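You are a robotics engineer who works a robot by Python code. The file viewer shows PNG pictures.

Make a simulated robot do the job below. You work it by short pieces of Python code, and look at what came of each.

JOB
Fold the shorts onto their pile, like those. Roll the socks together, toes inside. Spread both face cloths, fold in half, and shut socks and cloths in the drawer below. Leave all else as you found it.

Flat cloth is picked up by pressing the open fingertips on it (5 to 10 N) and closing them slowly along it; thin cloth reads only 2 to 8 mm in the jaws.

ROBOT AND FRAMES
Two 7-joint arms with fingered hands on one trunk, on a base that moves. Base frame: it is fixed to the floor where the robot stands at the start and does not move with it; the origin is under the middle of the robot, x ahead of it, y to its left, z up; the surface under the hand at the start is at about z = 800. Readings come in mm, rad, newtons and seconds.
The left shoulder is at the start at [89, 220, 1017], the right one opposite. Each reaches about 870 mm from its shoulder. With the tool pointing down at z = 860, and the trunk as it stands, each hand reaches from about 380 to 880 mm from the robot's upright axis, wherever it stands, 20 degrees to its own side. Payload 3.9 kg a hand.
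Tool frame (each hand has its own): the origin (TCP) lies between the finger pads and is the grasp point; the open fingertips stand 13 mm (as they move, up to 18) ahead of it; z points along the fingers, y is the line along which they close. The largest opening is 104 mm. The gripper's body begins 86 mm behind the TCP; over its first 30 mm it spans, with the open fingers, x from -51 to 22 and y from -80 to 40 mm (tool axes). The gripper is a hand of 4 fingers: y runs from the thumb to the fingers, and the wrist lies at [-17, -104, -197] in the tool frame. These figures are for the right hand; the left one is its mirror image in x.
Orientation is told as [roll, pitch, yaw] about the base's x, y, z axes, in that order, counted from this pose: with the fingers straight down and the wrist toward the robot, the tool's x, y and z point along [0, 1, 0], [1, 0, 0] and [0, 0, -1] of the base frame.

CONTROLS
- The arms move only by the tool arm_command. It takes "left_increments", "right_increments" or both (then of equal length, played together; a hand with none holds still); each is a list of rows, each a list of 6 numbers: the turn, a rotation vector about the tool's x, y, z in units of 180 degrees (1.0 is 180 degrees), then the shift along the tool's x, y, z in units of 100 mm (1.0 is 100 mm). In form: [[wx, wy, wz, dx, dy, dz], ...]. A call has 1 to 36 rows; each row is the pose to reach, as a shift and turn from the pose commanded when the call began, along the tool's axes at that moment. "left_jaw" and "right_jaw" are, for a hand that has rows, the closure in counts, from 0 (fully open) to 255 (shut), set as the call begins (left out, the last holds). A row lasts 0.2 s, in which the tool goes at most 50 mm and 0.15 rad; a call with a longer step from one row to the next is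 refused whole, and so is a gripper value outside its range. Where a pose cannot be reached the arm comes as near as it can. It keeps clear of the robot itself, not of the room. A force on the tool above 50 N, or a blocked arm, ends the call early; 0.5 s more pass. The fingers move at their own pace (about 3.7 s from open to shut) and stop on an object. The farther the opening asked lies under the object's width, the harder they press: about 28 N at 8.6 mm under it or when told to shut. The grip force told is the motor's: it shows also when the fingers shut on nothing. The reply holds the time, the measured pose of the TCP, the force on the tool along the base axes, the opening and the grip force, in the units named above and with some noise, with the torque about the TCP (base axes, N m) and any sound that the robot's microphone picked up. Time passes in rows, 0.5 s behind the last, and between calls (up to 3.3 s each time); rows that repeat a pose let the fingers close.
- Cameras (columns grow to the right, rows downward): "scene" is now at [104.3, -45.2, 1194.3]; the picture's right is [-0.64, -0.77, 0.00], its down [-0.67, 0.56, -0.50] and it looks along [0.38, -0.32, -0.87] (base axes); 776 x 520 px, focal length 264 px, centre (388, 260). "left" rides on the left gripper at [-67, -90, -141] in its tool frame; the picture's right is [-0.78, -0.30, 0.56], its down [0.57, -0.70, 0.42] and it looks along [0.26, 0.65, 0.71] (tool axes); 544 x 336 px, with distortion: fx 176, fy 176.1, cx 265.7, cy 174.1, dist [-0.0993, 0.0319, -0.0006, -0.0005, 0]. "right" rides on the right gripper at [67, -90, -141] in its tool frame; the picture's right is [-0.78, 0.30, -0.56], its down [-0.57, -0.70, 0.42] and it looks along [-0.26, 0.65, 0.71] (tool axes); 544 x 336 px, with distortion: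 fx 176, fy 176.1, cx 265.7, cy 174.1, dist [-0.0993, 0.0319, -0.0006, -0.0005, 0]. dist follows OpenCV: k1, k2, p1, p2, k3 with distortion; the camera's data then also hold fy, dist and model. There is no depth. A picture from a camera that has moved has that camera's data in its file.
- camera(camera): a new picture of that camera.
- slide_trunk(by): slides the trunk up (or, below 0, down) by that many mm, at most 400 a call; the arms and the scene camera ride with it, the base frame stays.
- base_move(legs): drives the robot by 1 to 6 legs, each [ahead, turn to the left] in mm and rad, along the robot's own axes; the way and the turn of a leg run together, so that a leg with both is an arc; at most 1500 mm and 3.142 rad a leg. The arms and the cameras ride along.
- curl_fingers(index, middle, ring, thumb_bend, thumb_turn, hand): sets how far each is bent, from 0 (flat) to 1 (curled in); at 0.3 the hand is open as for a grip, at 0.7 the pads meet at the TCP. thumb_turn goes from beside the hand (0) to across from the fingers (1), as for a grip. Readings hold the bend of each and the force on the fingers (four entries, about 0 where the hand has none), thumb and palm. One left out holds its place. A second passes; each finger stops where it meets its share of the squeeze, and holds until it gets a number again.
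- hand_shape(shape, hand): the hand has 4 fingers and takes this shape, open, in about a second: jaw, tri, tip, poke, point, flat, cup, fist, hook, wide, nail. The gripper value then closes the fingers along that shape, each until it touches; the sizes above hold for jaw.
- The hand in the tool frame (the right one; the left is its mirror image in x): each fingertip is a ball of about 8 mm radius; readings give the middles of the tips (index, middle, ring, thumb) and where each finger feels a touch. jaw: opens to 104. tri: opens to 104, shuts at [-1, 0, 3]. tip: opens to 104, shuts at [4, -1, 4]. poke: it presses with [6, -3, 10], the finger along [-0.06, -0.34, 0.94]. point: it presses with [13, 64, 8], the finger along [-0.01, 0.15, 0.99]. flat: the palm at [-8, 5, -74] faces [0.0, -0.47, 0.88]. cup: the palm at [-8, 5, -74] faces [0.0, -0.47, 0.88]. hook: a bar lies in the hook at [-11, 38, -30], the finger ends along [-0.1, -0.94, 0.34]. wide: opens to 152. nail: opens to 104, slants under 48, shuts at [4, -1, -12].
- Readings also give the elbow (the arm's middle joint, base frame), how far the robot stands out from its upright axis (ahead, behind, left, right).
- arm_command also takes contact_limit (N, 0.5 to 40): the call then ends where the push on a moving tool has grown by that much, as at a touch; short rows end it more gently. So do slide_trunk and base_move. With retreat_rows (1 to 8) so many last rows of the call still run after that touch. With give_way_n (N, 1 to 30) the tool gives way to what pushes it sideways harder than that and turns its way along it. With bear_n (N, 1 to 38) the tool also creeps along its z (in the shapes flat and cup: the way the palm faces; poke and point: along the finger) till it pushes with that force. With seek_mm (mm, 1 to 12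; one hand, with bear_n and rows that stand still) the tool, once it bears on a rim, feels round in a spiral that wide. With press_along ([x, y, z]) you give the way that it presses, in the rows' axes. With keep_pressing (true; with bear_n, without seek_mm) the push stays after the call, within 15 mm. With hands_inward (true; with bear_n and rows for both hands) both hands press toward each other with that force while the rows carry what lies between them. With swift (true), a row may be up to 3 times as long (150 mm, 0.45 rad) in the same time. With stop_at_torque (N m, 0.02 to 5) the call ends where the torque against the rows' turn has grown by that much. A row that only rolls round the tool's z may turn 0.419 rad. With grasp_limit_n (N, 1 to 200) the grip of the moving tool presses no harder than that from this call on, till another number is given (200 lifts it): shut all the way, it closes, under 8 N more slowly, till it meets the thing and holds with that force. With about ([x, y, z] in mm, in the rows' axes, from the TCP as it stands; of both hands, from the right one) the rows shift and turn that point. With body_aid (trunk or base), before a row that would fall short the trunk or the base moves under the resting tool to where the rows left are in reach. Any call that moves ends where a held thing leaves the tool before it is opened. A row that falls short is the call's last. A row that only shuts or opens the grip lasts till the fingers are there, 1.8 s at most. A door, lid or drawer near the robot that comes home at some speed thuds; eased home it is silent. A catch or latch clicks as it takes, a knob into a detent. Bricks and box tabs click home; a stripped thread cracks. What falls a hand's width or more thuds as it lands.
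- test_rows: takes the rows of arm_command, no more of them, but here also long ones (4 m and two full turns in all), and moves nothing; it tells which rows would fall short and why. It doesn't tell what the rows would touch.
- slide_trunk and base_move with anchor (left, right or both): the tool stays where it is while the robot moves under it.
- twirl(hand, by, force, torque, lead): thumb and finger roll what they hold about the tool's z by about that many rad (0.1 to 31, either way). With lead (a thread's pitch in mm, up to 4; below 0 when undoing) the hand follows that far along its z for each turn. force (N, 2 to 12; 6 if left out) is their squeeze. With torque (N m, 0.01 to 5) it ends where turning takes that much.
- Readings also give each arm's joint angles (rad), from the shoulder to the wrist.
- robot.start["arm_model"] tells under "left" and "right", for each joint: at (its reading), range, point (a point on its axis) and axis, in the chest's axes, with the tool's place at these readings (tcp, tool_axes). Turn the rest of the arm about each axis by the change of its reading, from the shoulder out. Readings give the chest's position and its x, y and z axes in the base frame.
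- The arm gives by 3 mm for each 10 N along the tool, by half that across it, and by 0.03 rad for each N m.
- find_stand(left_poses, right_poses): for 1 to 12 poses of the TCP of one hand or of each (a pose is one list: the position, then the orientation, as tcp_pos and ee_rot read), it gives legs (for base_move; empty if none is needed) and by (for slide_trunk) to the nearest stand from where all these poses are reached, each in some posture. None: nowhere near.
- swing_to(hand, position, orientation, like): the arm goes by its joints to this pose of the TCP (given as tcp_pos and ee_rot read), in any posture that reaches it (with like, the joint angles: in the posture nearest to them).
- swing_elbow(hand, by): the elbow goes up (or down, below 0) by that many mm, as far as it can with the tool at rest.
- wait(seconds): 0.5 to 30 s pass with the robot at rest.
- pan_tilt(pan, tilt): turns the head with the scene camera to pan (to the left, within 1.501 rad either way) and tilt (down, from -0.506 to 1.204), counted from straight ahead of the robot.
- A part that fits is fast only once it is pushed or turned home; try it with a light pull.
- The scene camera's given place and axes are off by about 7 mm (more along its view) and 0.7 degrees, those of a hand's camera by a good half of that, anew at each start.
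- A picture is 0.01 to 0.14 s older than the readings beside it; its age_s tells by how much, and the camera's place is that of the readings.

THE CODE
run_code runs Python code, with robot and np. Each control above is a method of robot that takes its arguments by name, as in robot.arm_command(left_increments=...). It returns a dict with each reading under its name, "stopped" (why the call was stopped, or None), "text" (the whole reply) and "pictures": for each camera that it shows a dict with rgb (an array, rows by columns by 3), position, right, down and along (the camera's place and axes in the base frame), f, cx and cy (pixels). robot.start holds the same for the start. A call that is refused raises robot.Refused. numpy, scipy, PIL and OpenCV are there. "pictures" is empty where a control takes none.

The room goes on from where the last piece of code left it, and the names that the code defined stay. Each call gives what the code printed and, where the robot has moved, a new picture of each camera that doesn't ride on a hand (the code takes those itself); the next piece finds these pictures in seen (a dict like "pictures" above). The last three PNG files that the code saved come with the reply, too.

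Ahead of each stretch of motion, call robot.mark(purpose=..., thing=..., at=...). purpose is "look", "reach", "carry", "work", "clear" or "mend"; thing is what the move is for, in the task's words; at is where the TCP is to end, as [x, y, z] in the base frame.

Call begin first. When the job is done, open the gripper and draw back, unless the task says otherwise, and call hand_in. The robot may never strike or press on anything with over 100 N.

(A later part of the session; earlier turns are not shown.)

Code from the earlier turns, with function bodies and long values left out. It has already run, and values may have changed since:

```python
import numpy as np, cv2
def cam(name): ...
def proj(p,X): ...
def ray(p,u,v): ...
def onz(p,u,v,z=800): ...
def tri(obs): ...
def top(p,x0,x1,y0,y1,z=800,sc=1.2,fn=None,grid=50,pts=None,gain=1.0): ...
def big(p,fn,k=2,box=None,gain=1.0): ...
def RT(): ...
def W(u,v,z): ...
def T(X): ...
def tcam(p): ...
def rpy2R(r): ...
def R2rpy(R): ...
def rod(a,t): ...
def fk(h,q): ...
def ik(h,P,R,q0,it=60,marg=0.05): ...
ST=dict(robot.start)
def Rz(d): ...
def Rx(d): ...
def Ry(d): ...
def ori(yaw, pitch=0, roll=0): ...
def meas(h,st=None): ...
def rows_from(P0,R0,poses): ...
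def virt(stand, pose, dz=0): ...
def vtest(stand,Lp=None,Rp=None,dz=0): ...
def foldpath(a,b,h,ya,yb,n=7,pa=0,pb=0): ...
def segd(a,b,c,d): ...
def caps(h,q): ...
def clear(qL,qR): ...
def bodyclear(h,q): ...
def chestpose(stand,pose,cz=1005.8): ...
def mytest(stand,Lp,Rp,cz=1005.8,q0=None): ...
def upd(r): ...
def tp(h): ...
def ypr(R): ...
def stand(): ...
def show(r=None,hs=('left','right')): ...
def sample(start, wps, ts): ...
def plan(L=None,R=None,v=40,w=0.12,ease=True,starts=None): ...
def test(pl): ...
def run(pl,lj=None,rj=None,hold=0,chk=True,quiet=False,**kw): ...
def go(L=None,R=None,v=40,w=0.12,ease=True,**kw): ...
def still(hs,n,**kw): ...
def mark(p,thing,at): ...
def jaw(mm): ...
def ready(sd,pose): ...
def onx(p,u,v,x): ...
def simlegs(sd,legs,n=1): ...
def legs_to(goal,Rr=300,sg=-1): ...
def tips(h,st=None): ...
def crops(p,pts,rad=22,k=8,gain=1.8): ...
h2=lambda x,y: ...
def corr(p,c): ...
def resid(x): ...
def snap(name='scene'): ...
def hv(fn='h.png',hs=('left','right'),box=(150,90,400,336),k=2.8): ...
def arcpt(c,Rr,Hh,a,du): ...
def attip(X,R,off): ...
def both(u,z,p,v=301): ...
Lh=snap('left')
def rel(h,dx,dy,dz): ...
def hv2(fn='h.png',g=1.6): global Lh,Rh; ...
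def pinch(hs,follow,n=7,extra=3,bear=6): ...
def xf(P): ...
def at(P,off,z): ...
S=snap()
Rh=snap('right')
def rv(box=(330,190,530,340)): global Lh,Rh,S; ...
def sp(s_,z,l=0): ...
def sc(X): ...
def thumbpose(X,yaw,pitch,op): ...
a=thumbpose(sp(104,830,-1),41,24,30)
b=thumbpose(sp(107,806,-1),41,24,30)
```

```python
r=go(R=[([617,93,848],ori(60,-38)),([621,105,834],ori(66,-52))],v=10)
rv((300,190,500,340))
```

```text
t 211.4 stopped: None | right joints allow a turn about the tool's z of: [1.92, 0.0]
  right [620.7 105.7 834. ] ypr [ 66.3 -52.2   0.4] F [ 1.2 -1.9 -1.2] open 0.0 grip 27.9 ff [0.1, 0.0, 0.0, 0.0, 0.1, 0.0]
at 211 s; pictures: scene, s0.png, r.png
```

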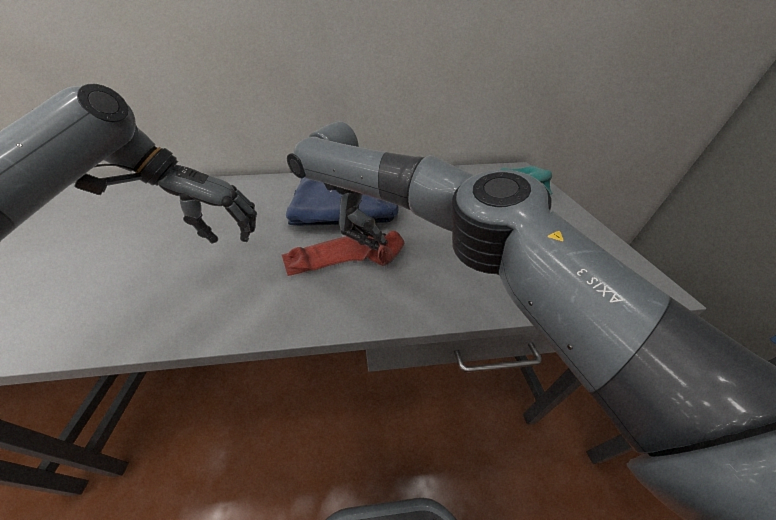

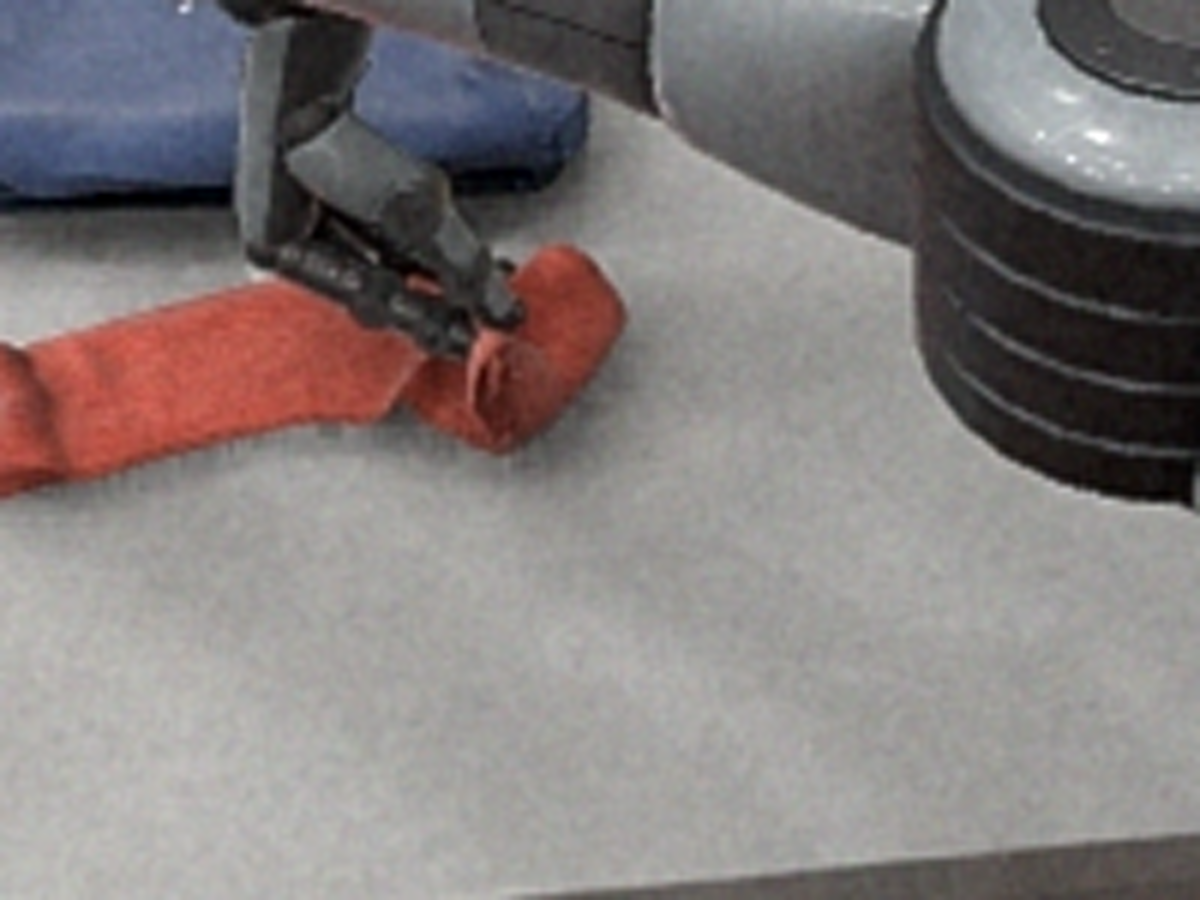

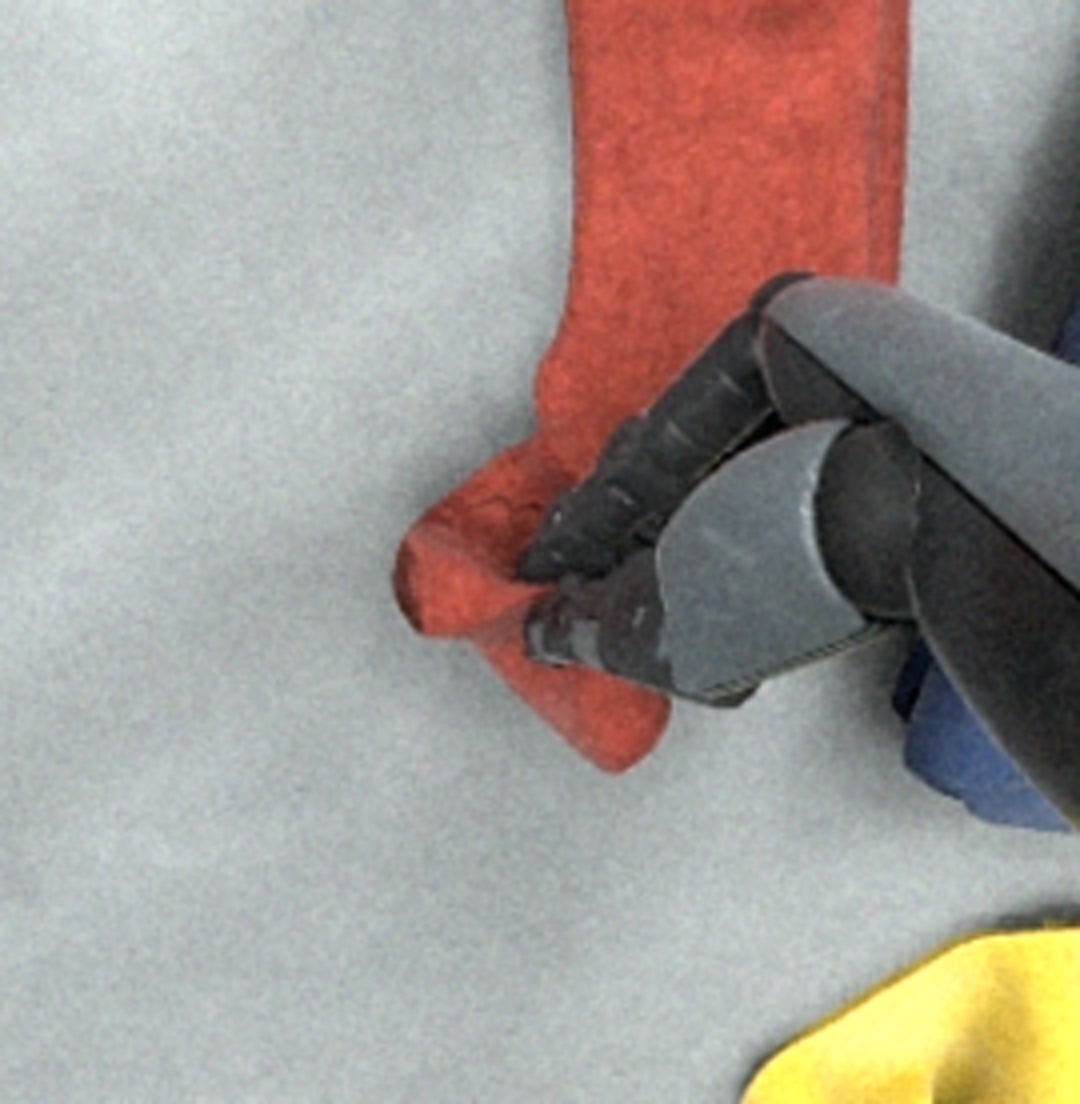

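```python
pl=plan(R=[([626,124,840],ori(72,-48)),([630,146,836],ori(78,-42))],v=10);print(test(pl))
r=run(pl)
rv((290,190,490,340))
```

```text
every row is in reach
t 213.2 stopped: None | right joints allow a turn about the tool's z of: [2.094, -0.175]
  right [630.1 145.4 835.7] ypr [ 77.9 -41.9   0.1] F [ 1.4 -1.5 -0.6] open 0.0 grip 27.8 ff [0.0, 0.0, 0.0, 0.0, 0.0, 0.1]
at 213 s; pictures: scene, s0.png, r.png
```

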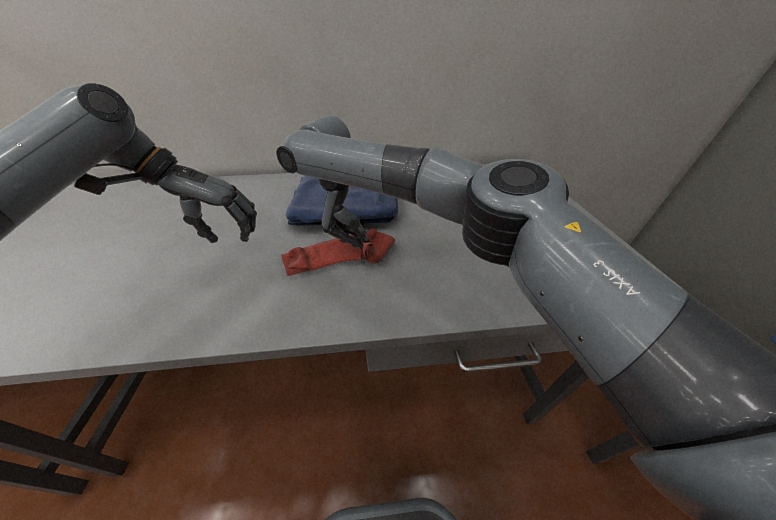

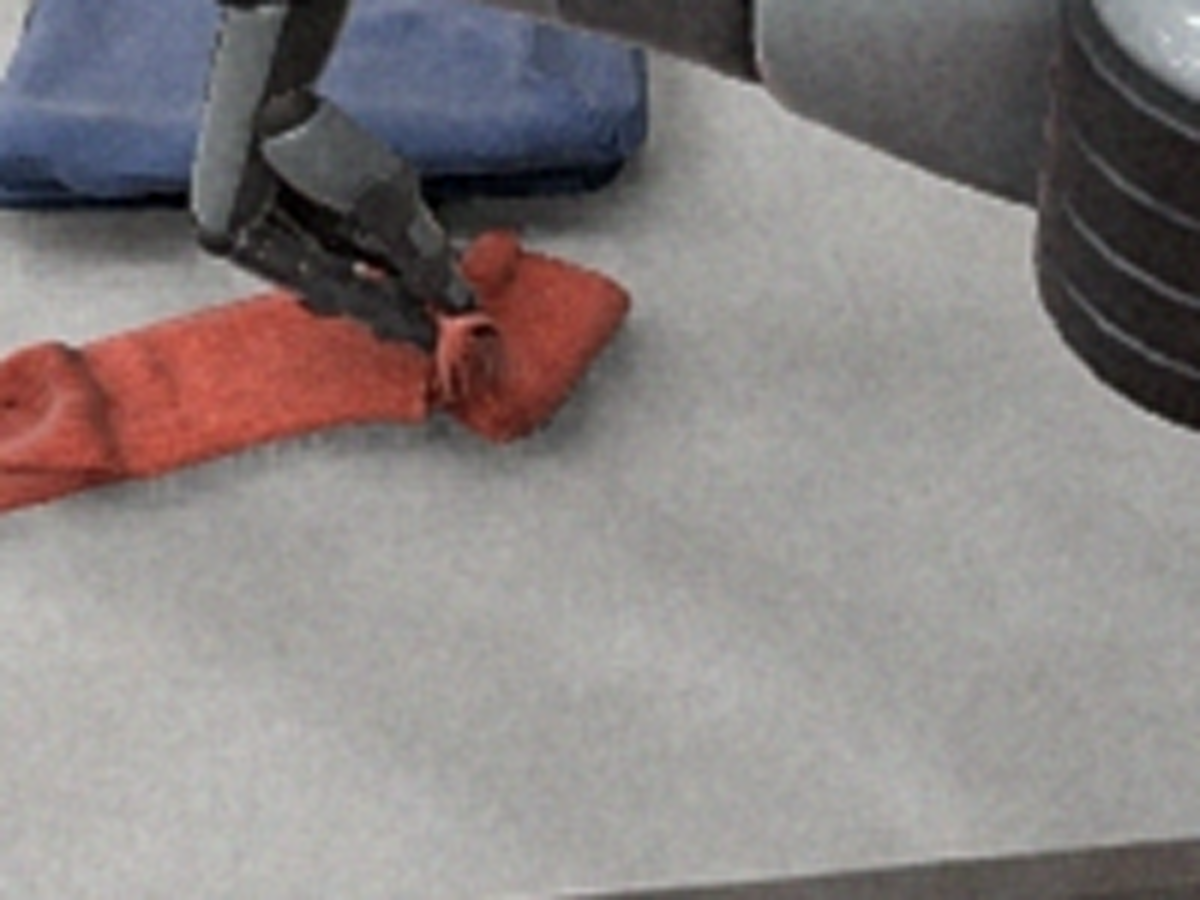

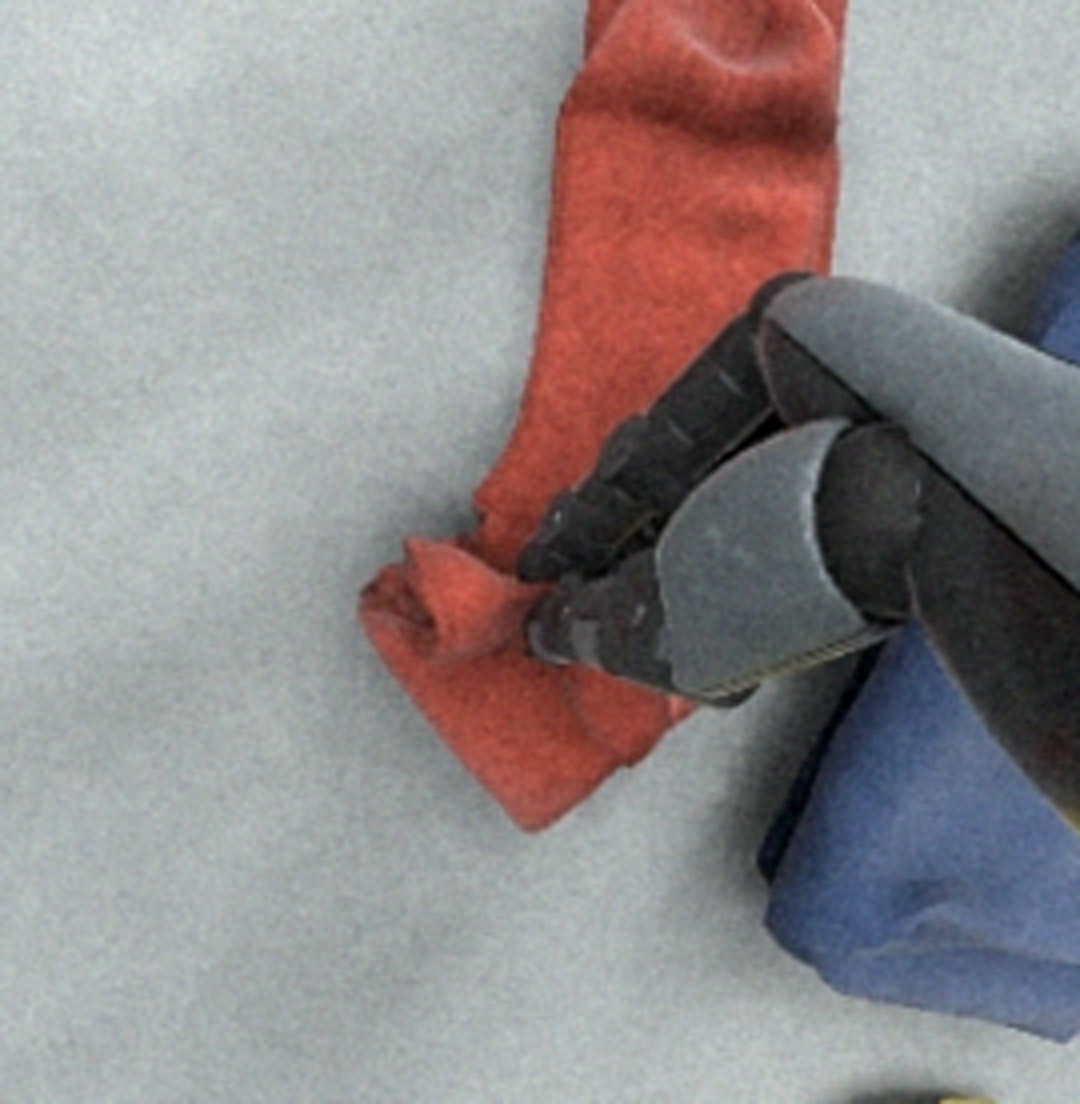

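```python
P,R=tp('right')
r=go(R=[(P+[0,0,3],R)],v=2,ease=False,rj=jaw(15),hold=0,quiet=True)
pl=plan(R=[(P+[4,16,28],ori(78,-36)),([628,140,885],ori(76,-10)),([622,105,880],ori(72,10))],v=20);print(test(pl))
r=run(pl)
rv((290,190,490,340));top(Rh,520,760,0,360,z=815,sc=3,fn='t1.png',gain=1.6,pts=tips('right'));
```

```text
every row is in reach
t 216.8 stopped: None | right joints allow a turn about the tool's z of: [3.316, -1.571]
  right [621.7 104.3 880. ] ypr [72.4 10.  -0.4] F [0.1 0.6 0.1] open 15.7 grip 0.2 ff [0.0, 0.1, 0.0, 0.0, 0.1, 0.1]
at 217 s; pictures: scene, s0.png, r.png, t1.png
```

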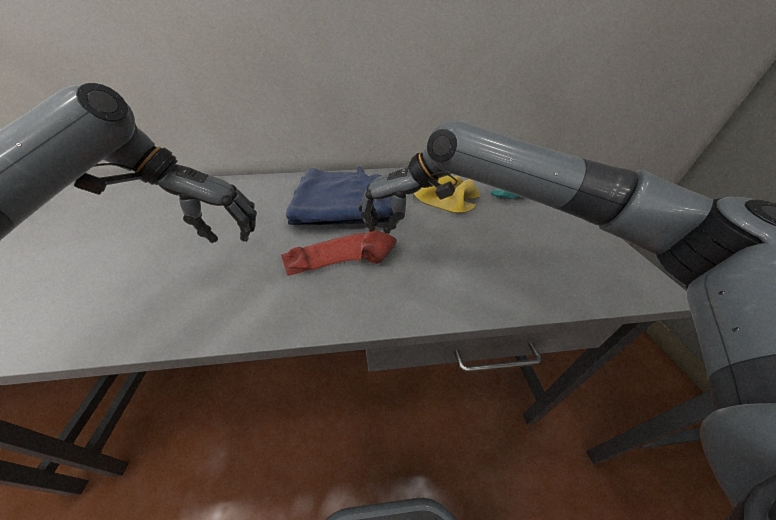

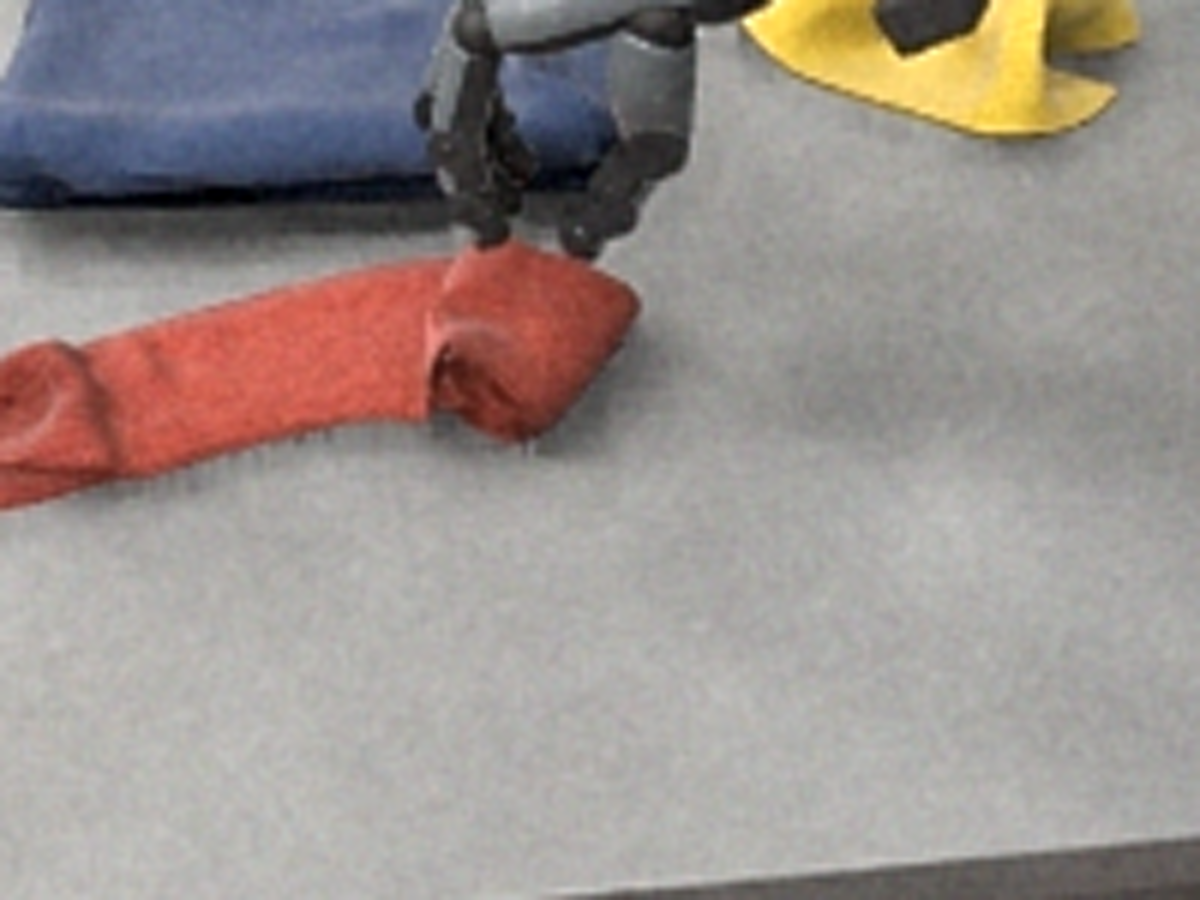

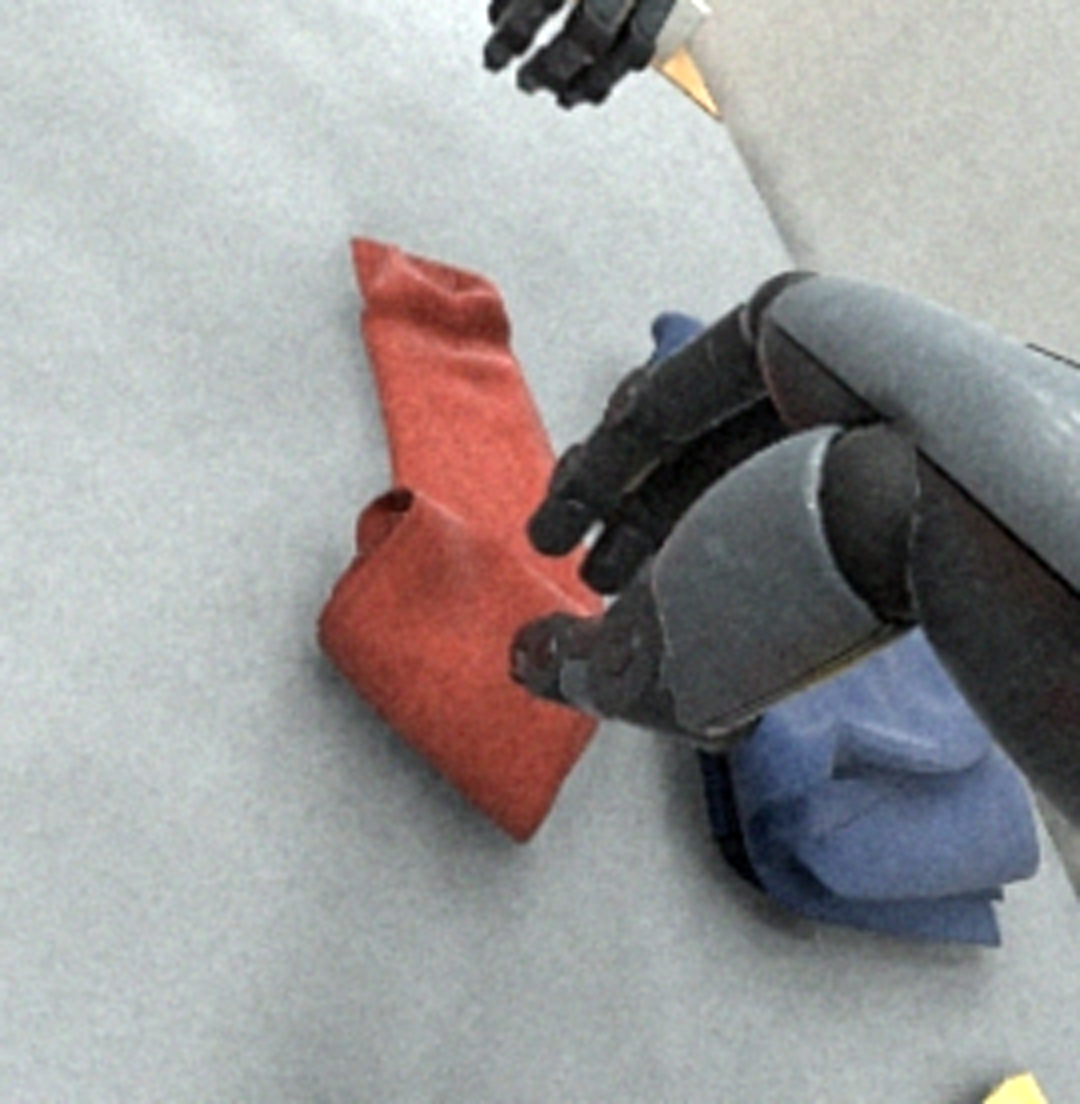

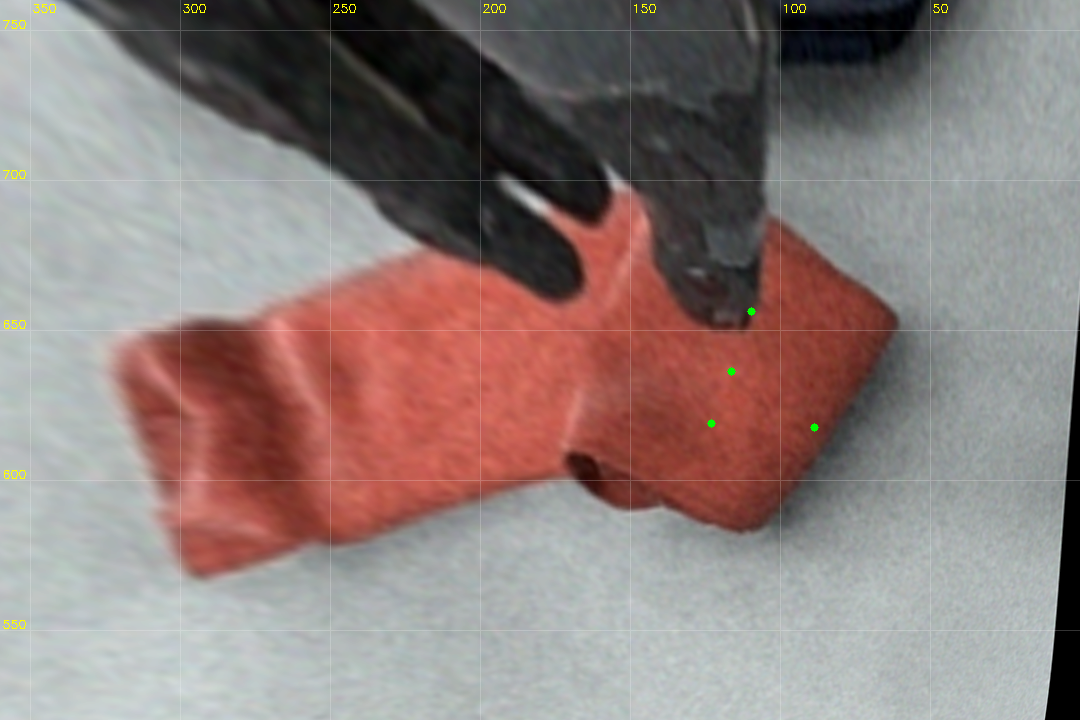

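```python
big(Lh,'l.png',k=7,box=(190,60,350,200),gain=1.6)
def dv(a): return np.array([np.cos(np.radians(a)),np.sin(np.radians(a)),0])
B=np.array([620,83,0.])
mark('work','socks',[632,205,840])
a=thumbpose(B-dv(58)*16+[0,0,835],58,22,34);b=thumbpose(B-dv(58)*12+[0,0,810],58,22,34)
r=go(R=[a,b],v=14,rj=jaw(34))
print(tips('right'))
c=thumbpose(B+dv(58)*8+[0,0,810.5],58,22,10)
r=go(R=[c],v=2,ease=False,rj=jaw(14),hold=2)
print(tips('right'))
rv((290,190,490,340))
```

```text
t 218.5 stopped: None | right joints allow a turn about the tool's z of: [0.0, 0.0]
  right [625.5  92.3 821.6] ypr [57.9 22.1  0.1] F [0.3 0.7 0.5] open 32.2 grip 0.0 ff [0.0, 0.0, 0.0, 0.1, 0.0, 0.0]
[[630.9 116.6 827.2]
 [648.1 107.5 826.8]
 [665.4  94.7 831. ]
 [614.1  73.2 808.9]]
t 220.3 stopped: None | right joints allow a turn about the tool's z of: [0.0, 0.0]
  right [630.7  99.6 818.7] ypr [57.9 22.1  0. ] F [-0.4 -0.3  2.8] open 10.4 grip 2.0 ff [0.0, 0.0, 0.0, 0.1, 0.0, 0.0]
[[631.  115.1 820. ]
 [646.6 105.5 819.5]
 [659.9  90.2 820.1]
 [625.5  90.9 811. ]]
at 220 s; pictures: scene, l.png, s0.png, r.png
```

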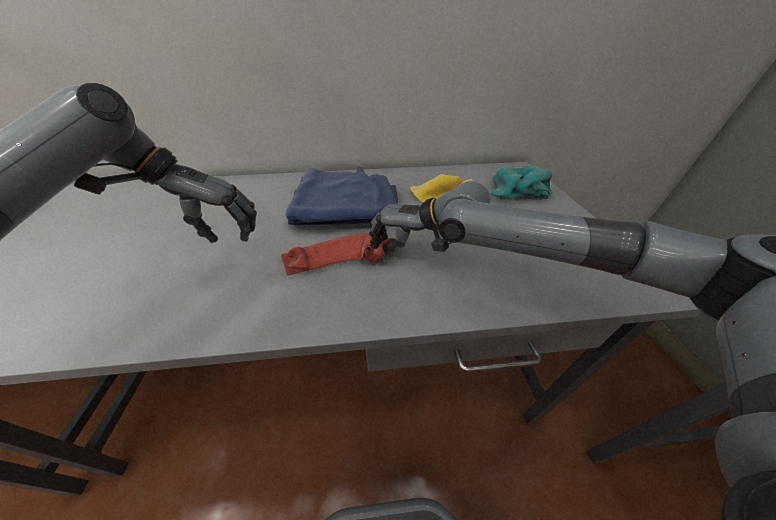

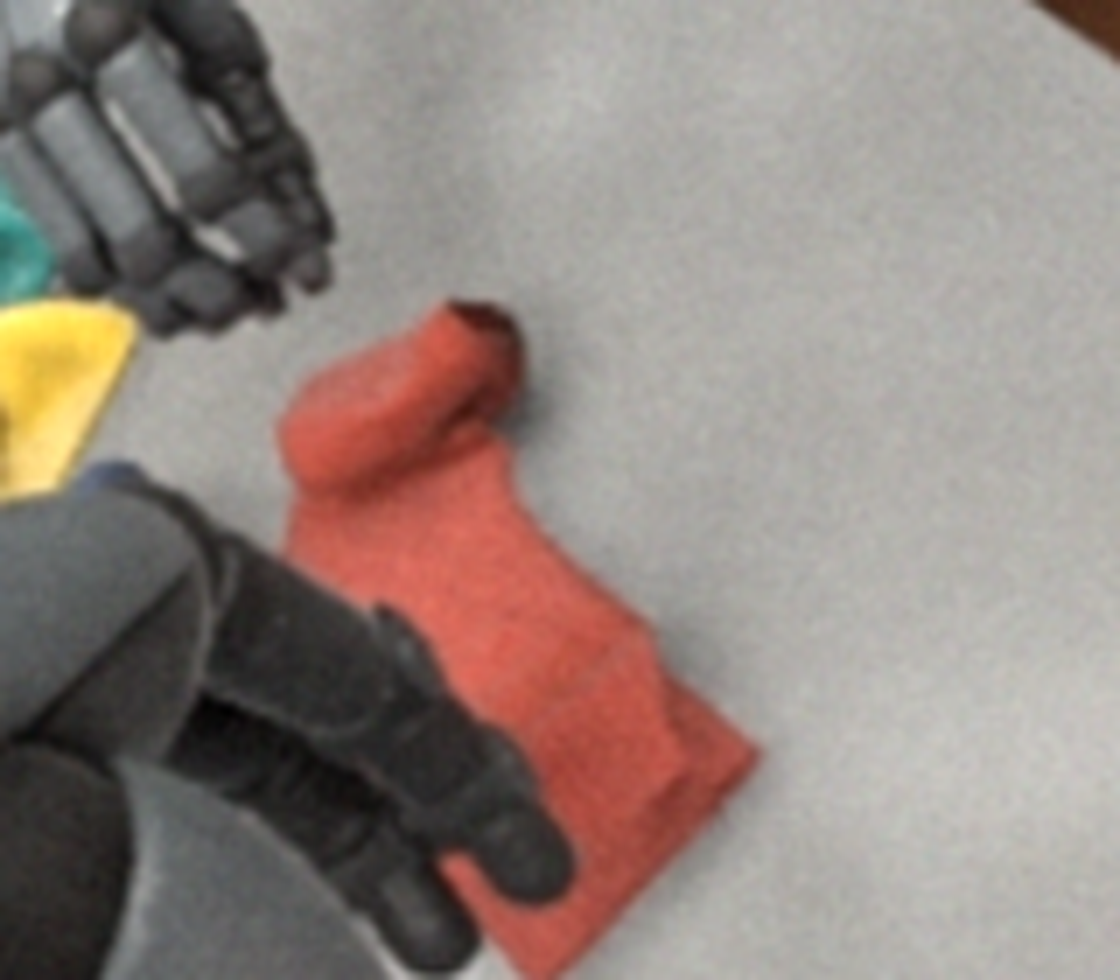

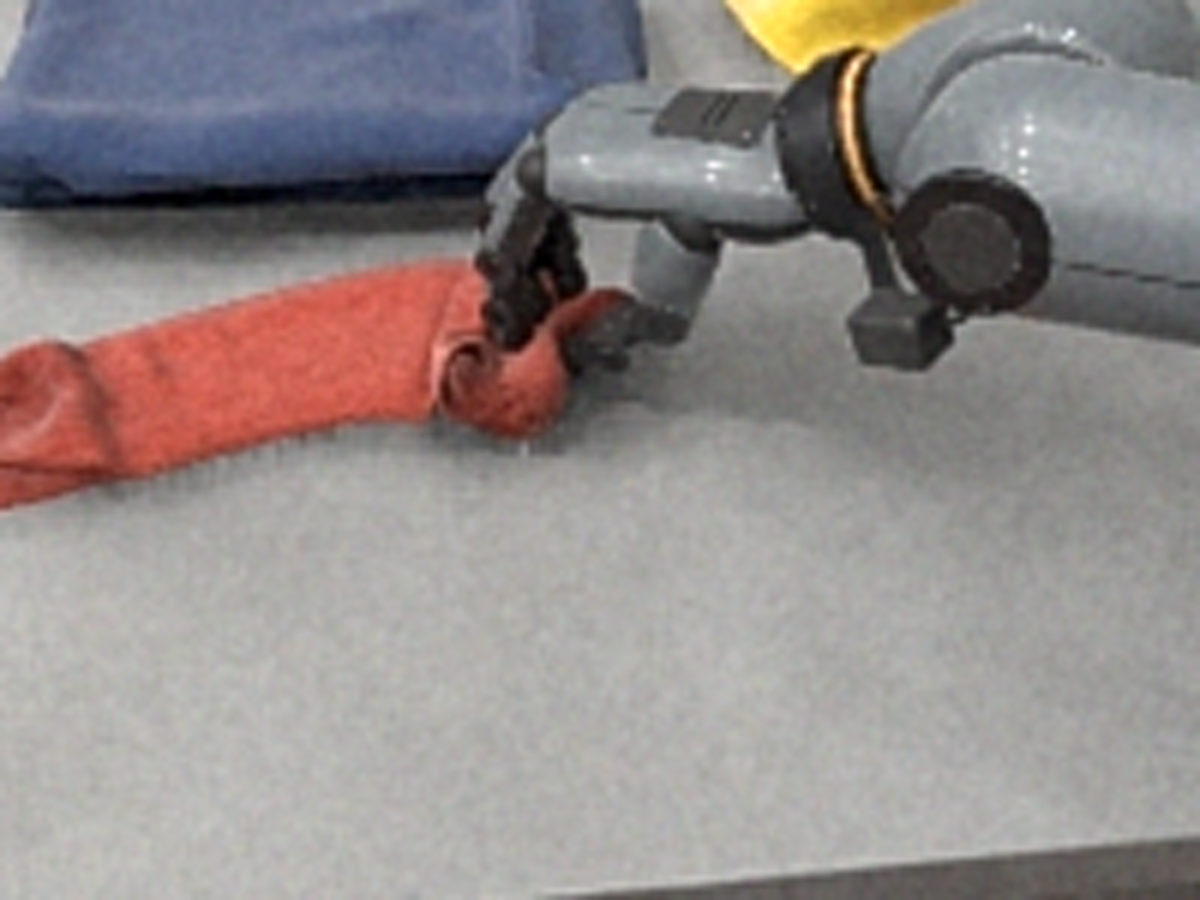

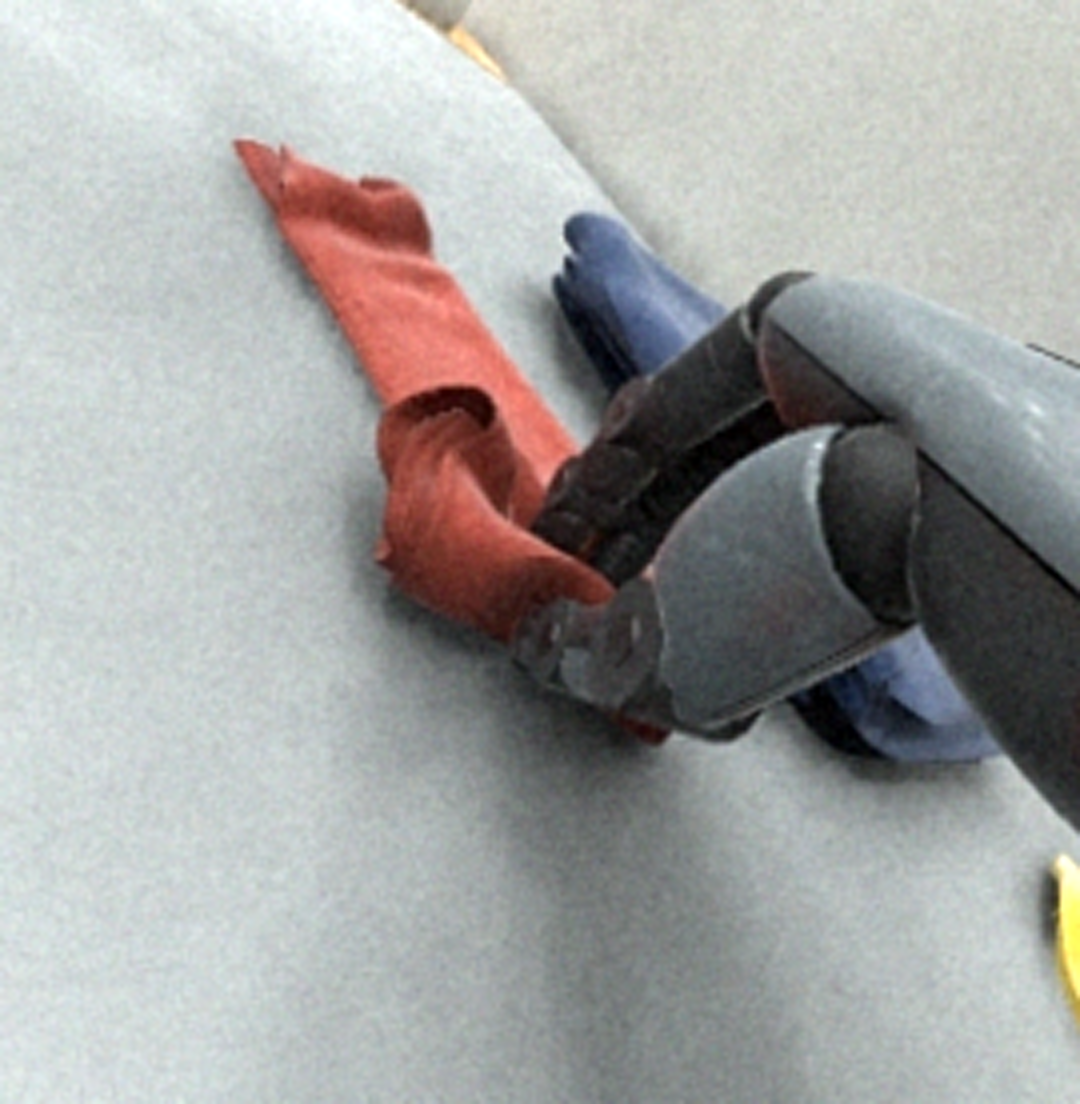

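```python
import inspect
rv((290,190,490,340))
```

```text
at 220 s; pictures: s0.png, r.png
```

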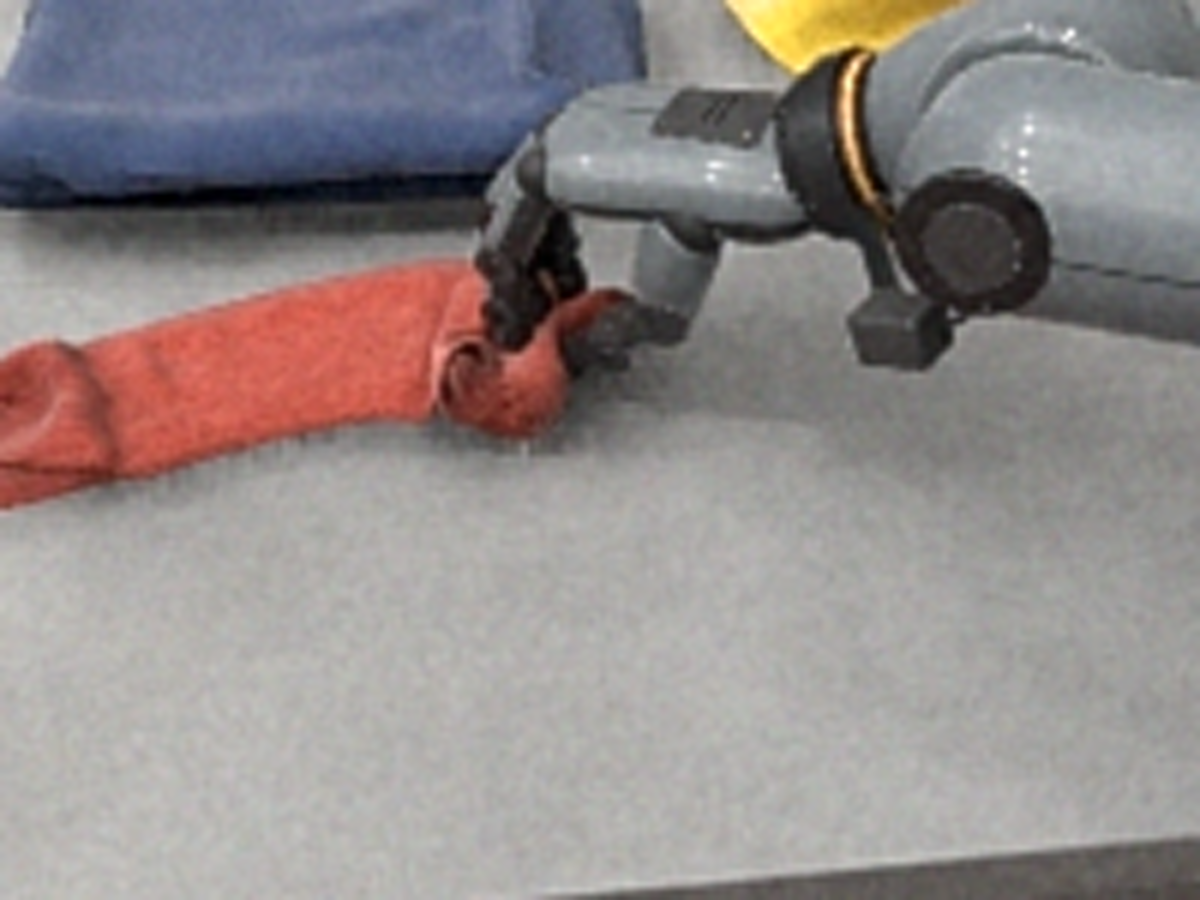

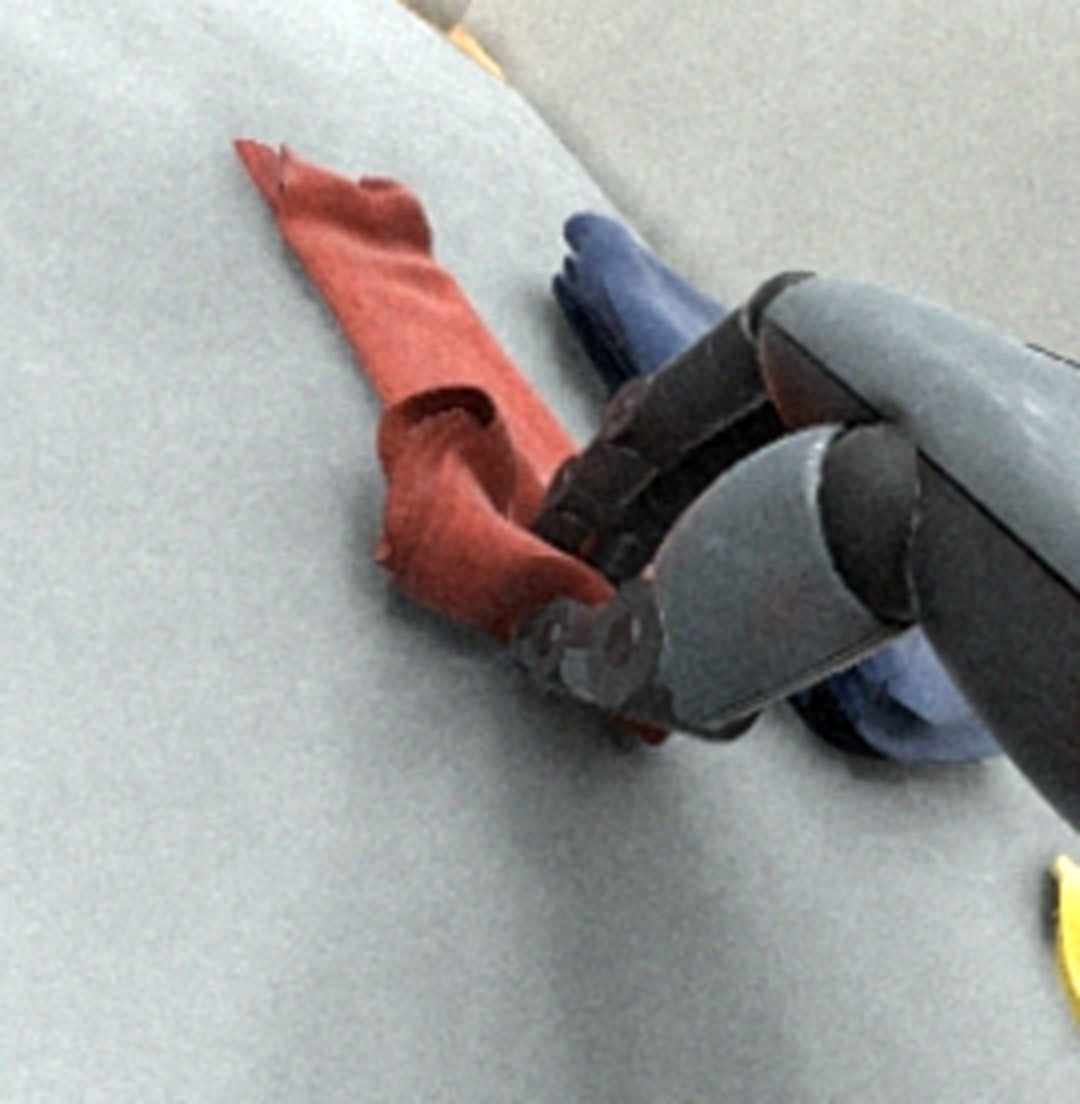

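```python
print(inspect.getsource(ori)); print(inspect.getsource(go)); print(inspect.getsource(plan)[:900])
show(None); print(stand()); print(tips('right'))
big(S,'s1.png',1.6,gain=1.2); big(Lh,'l.png',2.2,gain=1.4)
top(S,450,850,-50,450,z=805,sc=2,fn='t.png',gain=1.3)
for yaw in (90,100):
  for pe in (-30,-45,-60):
    pl=plan(R=[((632,115,848),ori(70,5)),((636,155,862),ori(85,-20)),((632,200,842),ori(yaw,pe))],v=10,w=0.09)
    print(yaw,pe,test(pl)[:400])
```

```text
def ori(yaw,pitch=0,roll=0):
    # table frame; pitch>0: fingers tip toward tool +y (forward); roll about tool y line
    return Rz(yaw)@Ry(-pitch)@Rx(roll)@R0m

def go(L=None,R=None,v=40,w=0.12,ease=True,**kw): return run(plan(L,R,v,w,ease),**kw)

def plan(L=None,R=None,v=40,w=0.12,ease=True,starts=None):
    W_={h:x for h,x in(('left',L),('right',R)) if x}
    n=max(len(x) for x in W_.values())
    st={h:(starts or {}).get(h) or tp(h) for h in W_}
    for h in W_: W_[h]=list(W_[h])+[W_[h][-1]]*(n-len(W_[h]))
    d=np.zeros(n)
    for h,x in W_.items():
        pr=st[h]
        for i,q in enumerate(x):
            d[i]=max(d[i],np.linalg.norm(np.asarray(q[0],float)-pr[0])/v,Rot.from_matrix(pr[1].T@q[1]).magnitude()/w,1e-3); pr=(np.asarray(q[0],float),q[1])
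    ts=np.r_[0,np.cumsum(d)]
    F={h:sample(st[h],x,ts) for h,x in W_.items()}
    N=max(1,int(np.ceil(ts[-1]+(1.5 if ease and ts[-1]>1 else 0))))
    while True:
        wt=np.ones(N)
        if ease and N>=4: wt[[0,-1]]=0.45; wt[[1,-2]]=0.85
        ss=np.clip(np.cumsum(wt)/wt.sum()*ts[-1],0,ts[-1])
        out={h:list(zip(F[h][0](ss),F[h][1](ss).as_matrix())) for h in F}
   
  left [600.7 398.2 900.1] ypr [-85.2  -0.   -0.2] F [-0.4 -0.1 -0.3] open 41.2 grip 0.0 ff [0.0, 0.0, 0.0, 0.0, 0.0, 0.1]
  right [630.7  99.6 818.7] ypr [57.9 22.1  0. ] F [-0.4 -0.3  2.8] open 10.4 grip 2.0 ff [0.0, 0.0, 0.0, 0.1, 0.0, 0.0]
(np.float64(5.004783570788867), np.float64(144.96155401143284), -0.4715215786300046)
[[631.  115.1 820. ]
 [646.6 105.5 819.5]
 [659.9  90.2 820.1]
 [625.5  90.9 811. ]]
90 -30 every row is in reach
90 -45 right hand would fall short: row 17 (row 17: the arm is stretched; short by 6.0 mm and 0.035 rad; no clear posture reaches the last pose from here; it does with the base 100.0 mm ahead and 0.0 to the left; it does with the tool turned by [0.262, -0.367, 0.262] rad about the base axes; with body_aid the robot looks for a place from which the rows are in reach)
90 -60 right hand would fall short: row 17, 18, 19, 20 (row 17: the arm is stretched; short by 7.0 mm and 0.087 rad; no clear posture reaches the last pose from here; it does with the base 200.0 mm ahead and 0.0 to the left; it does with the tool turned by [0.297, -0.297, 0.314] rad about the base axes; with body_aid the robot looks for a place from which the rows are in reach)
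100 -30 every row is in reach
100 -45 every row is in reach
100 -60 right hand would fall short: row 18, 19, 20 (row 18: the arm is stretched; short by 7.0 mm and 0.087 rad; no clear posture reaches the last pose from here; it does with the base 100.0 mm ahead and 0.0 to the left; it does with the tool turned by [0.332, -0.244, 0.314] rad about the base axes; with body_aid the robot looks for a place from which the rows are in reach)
at 220 s; pictures: scene, s1.png, l.png, t.png
```

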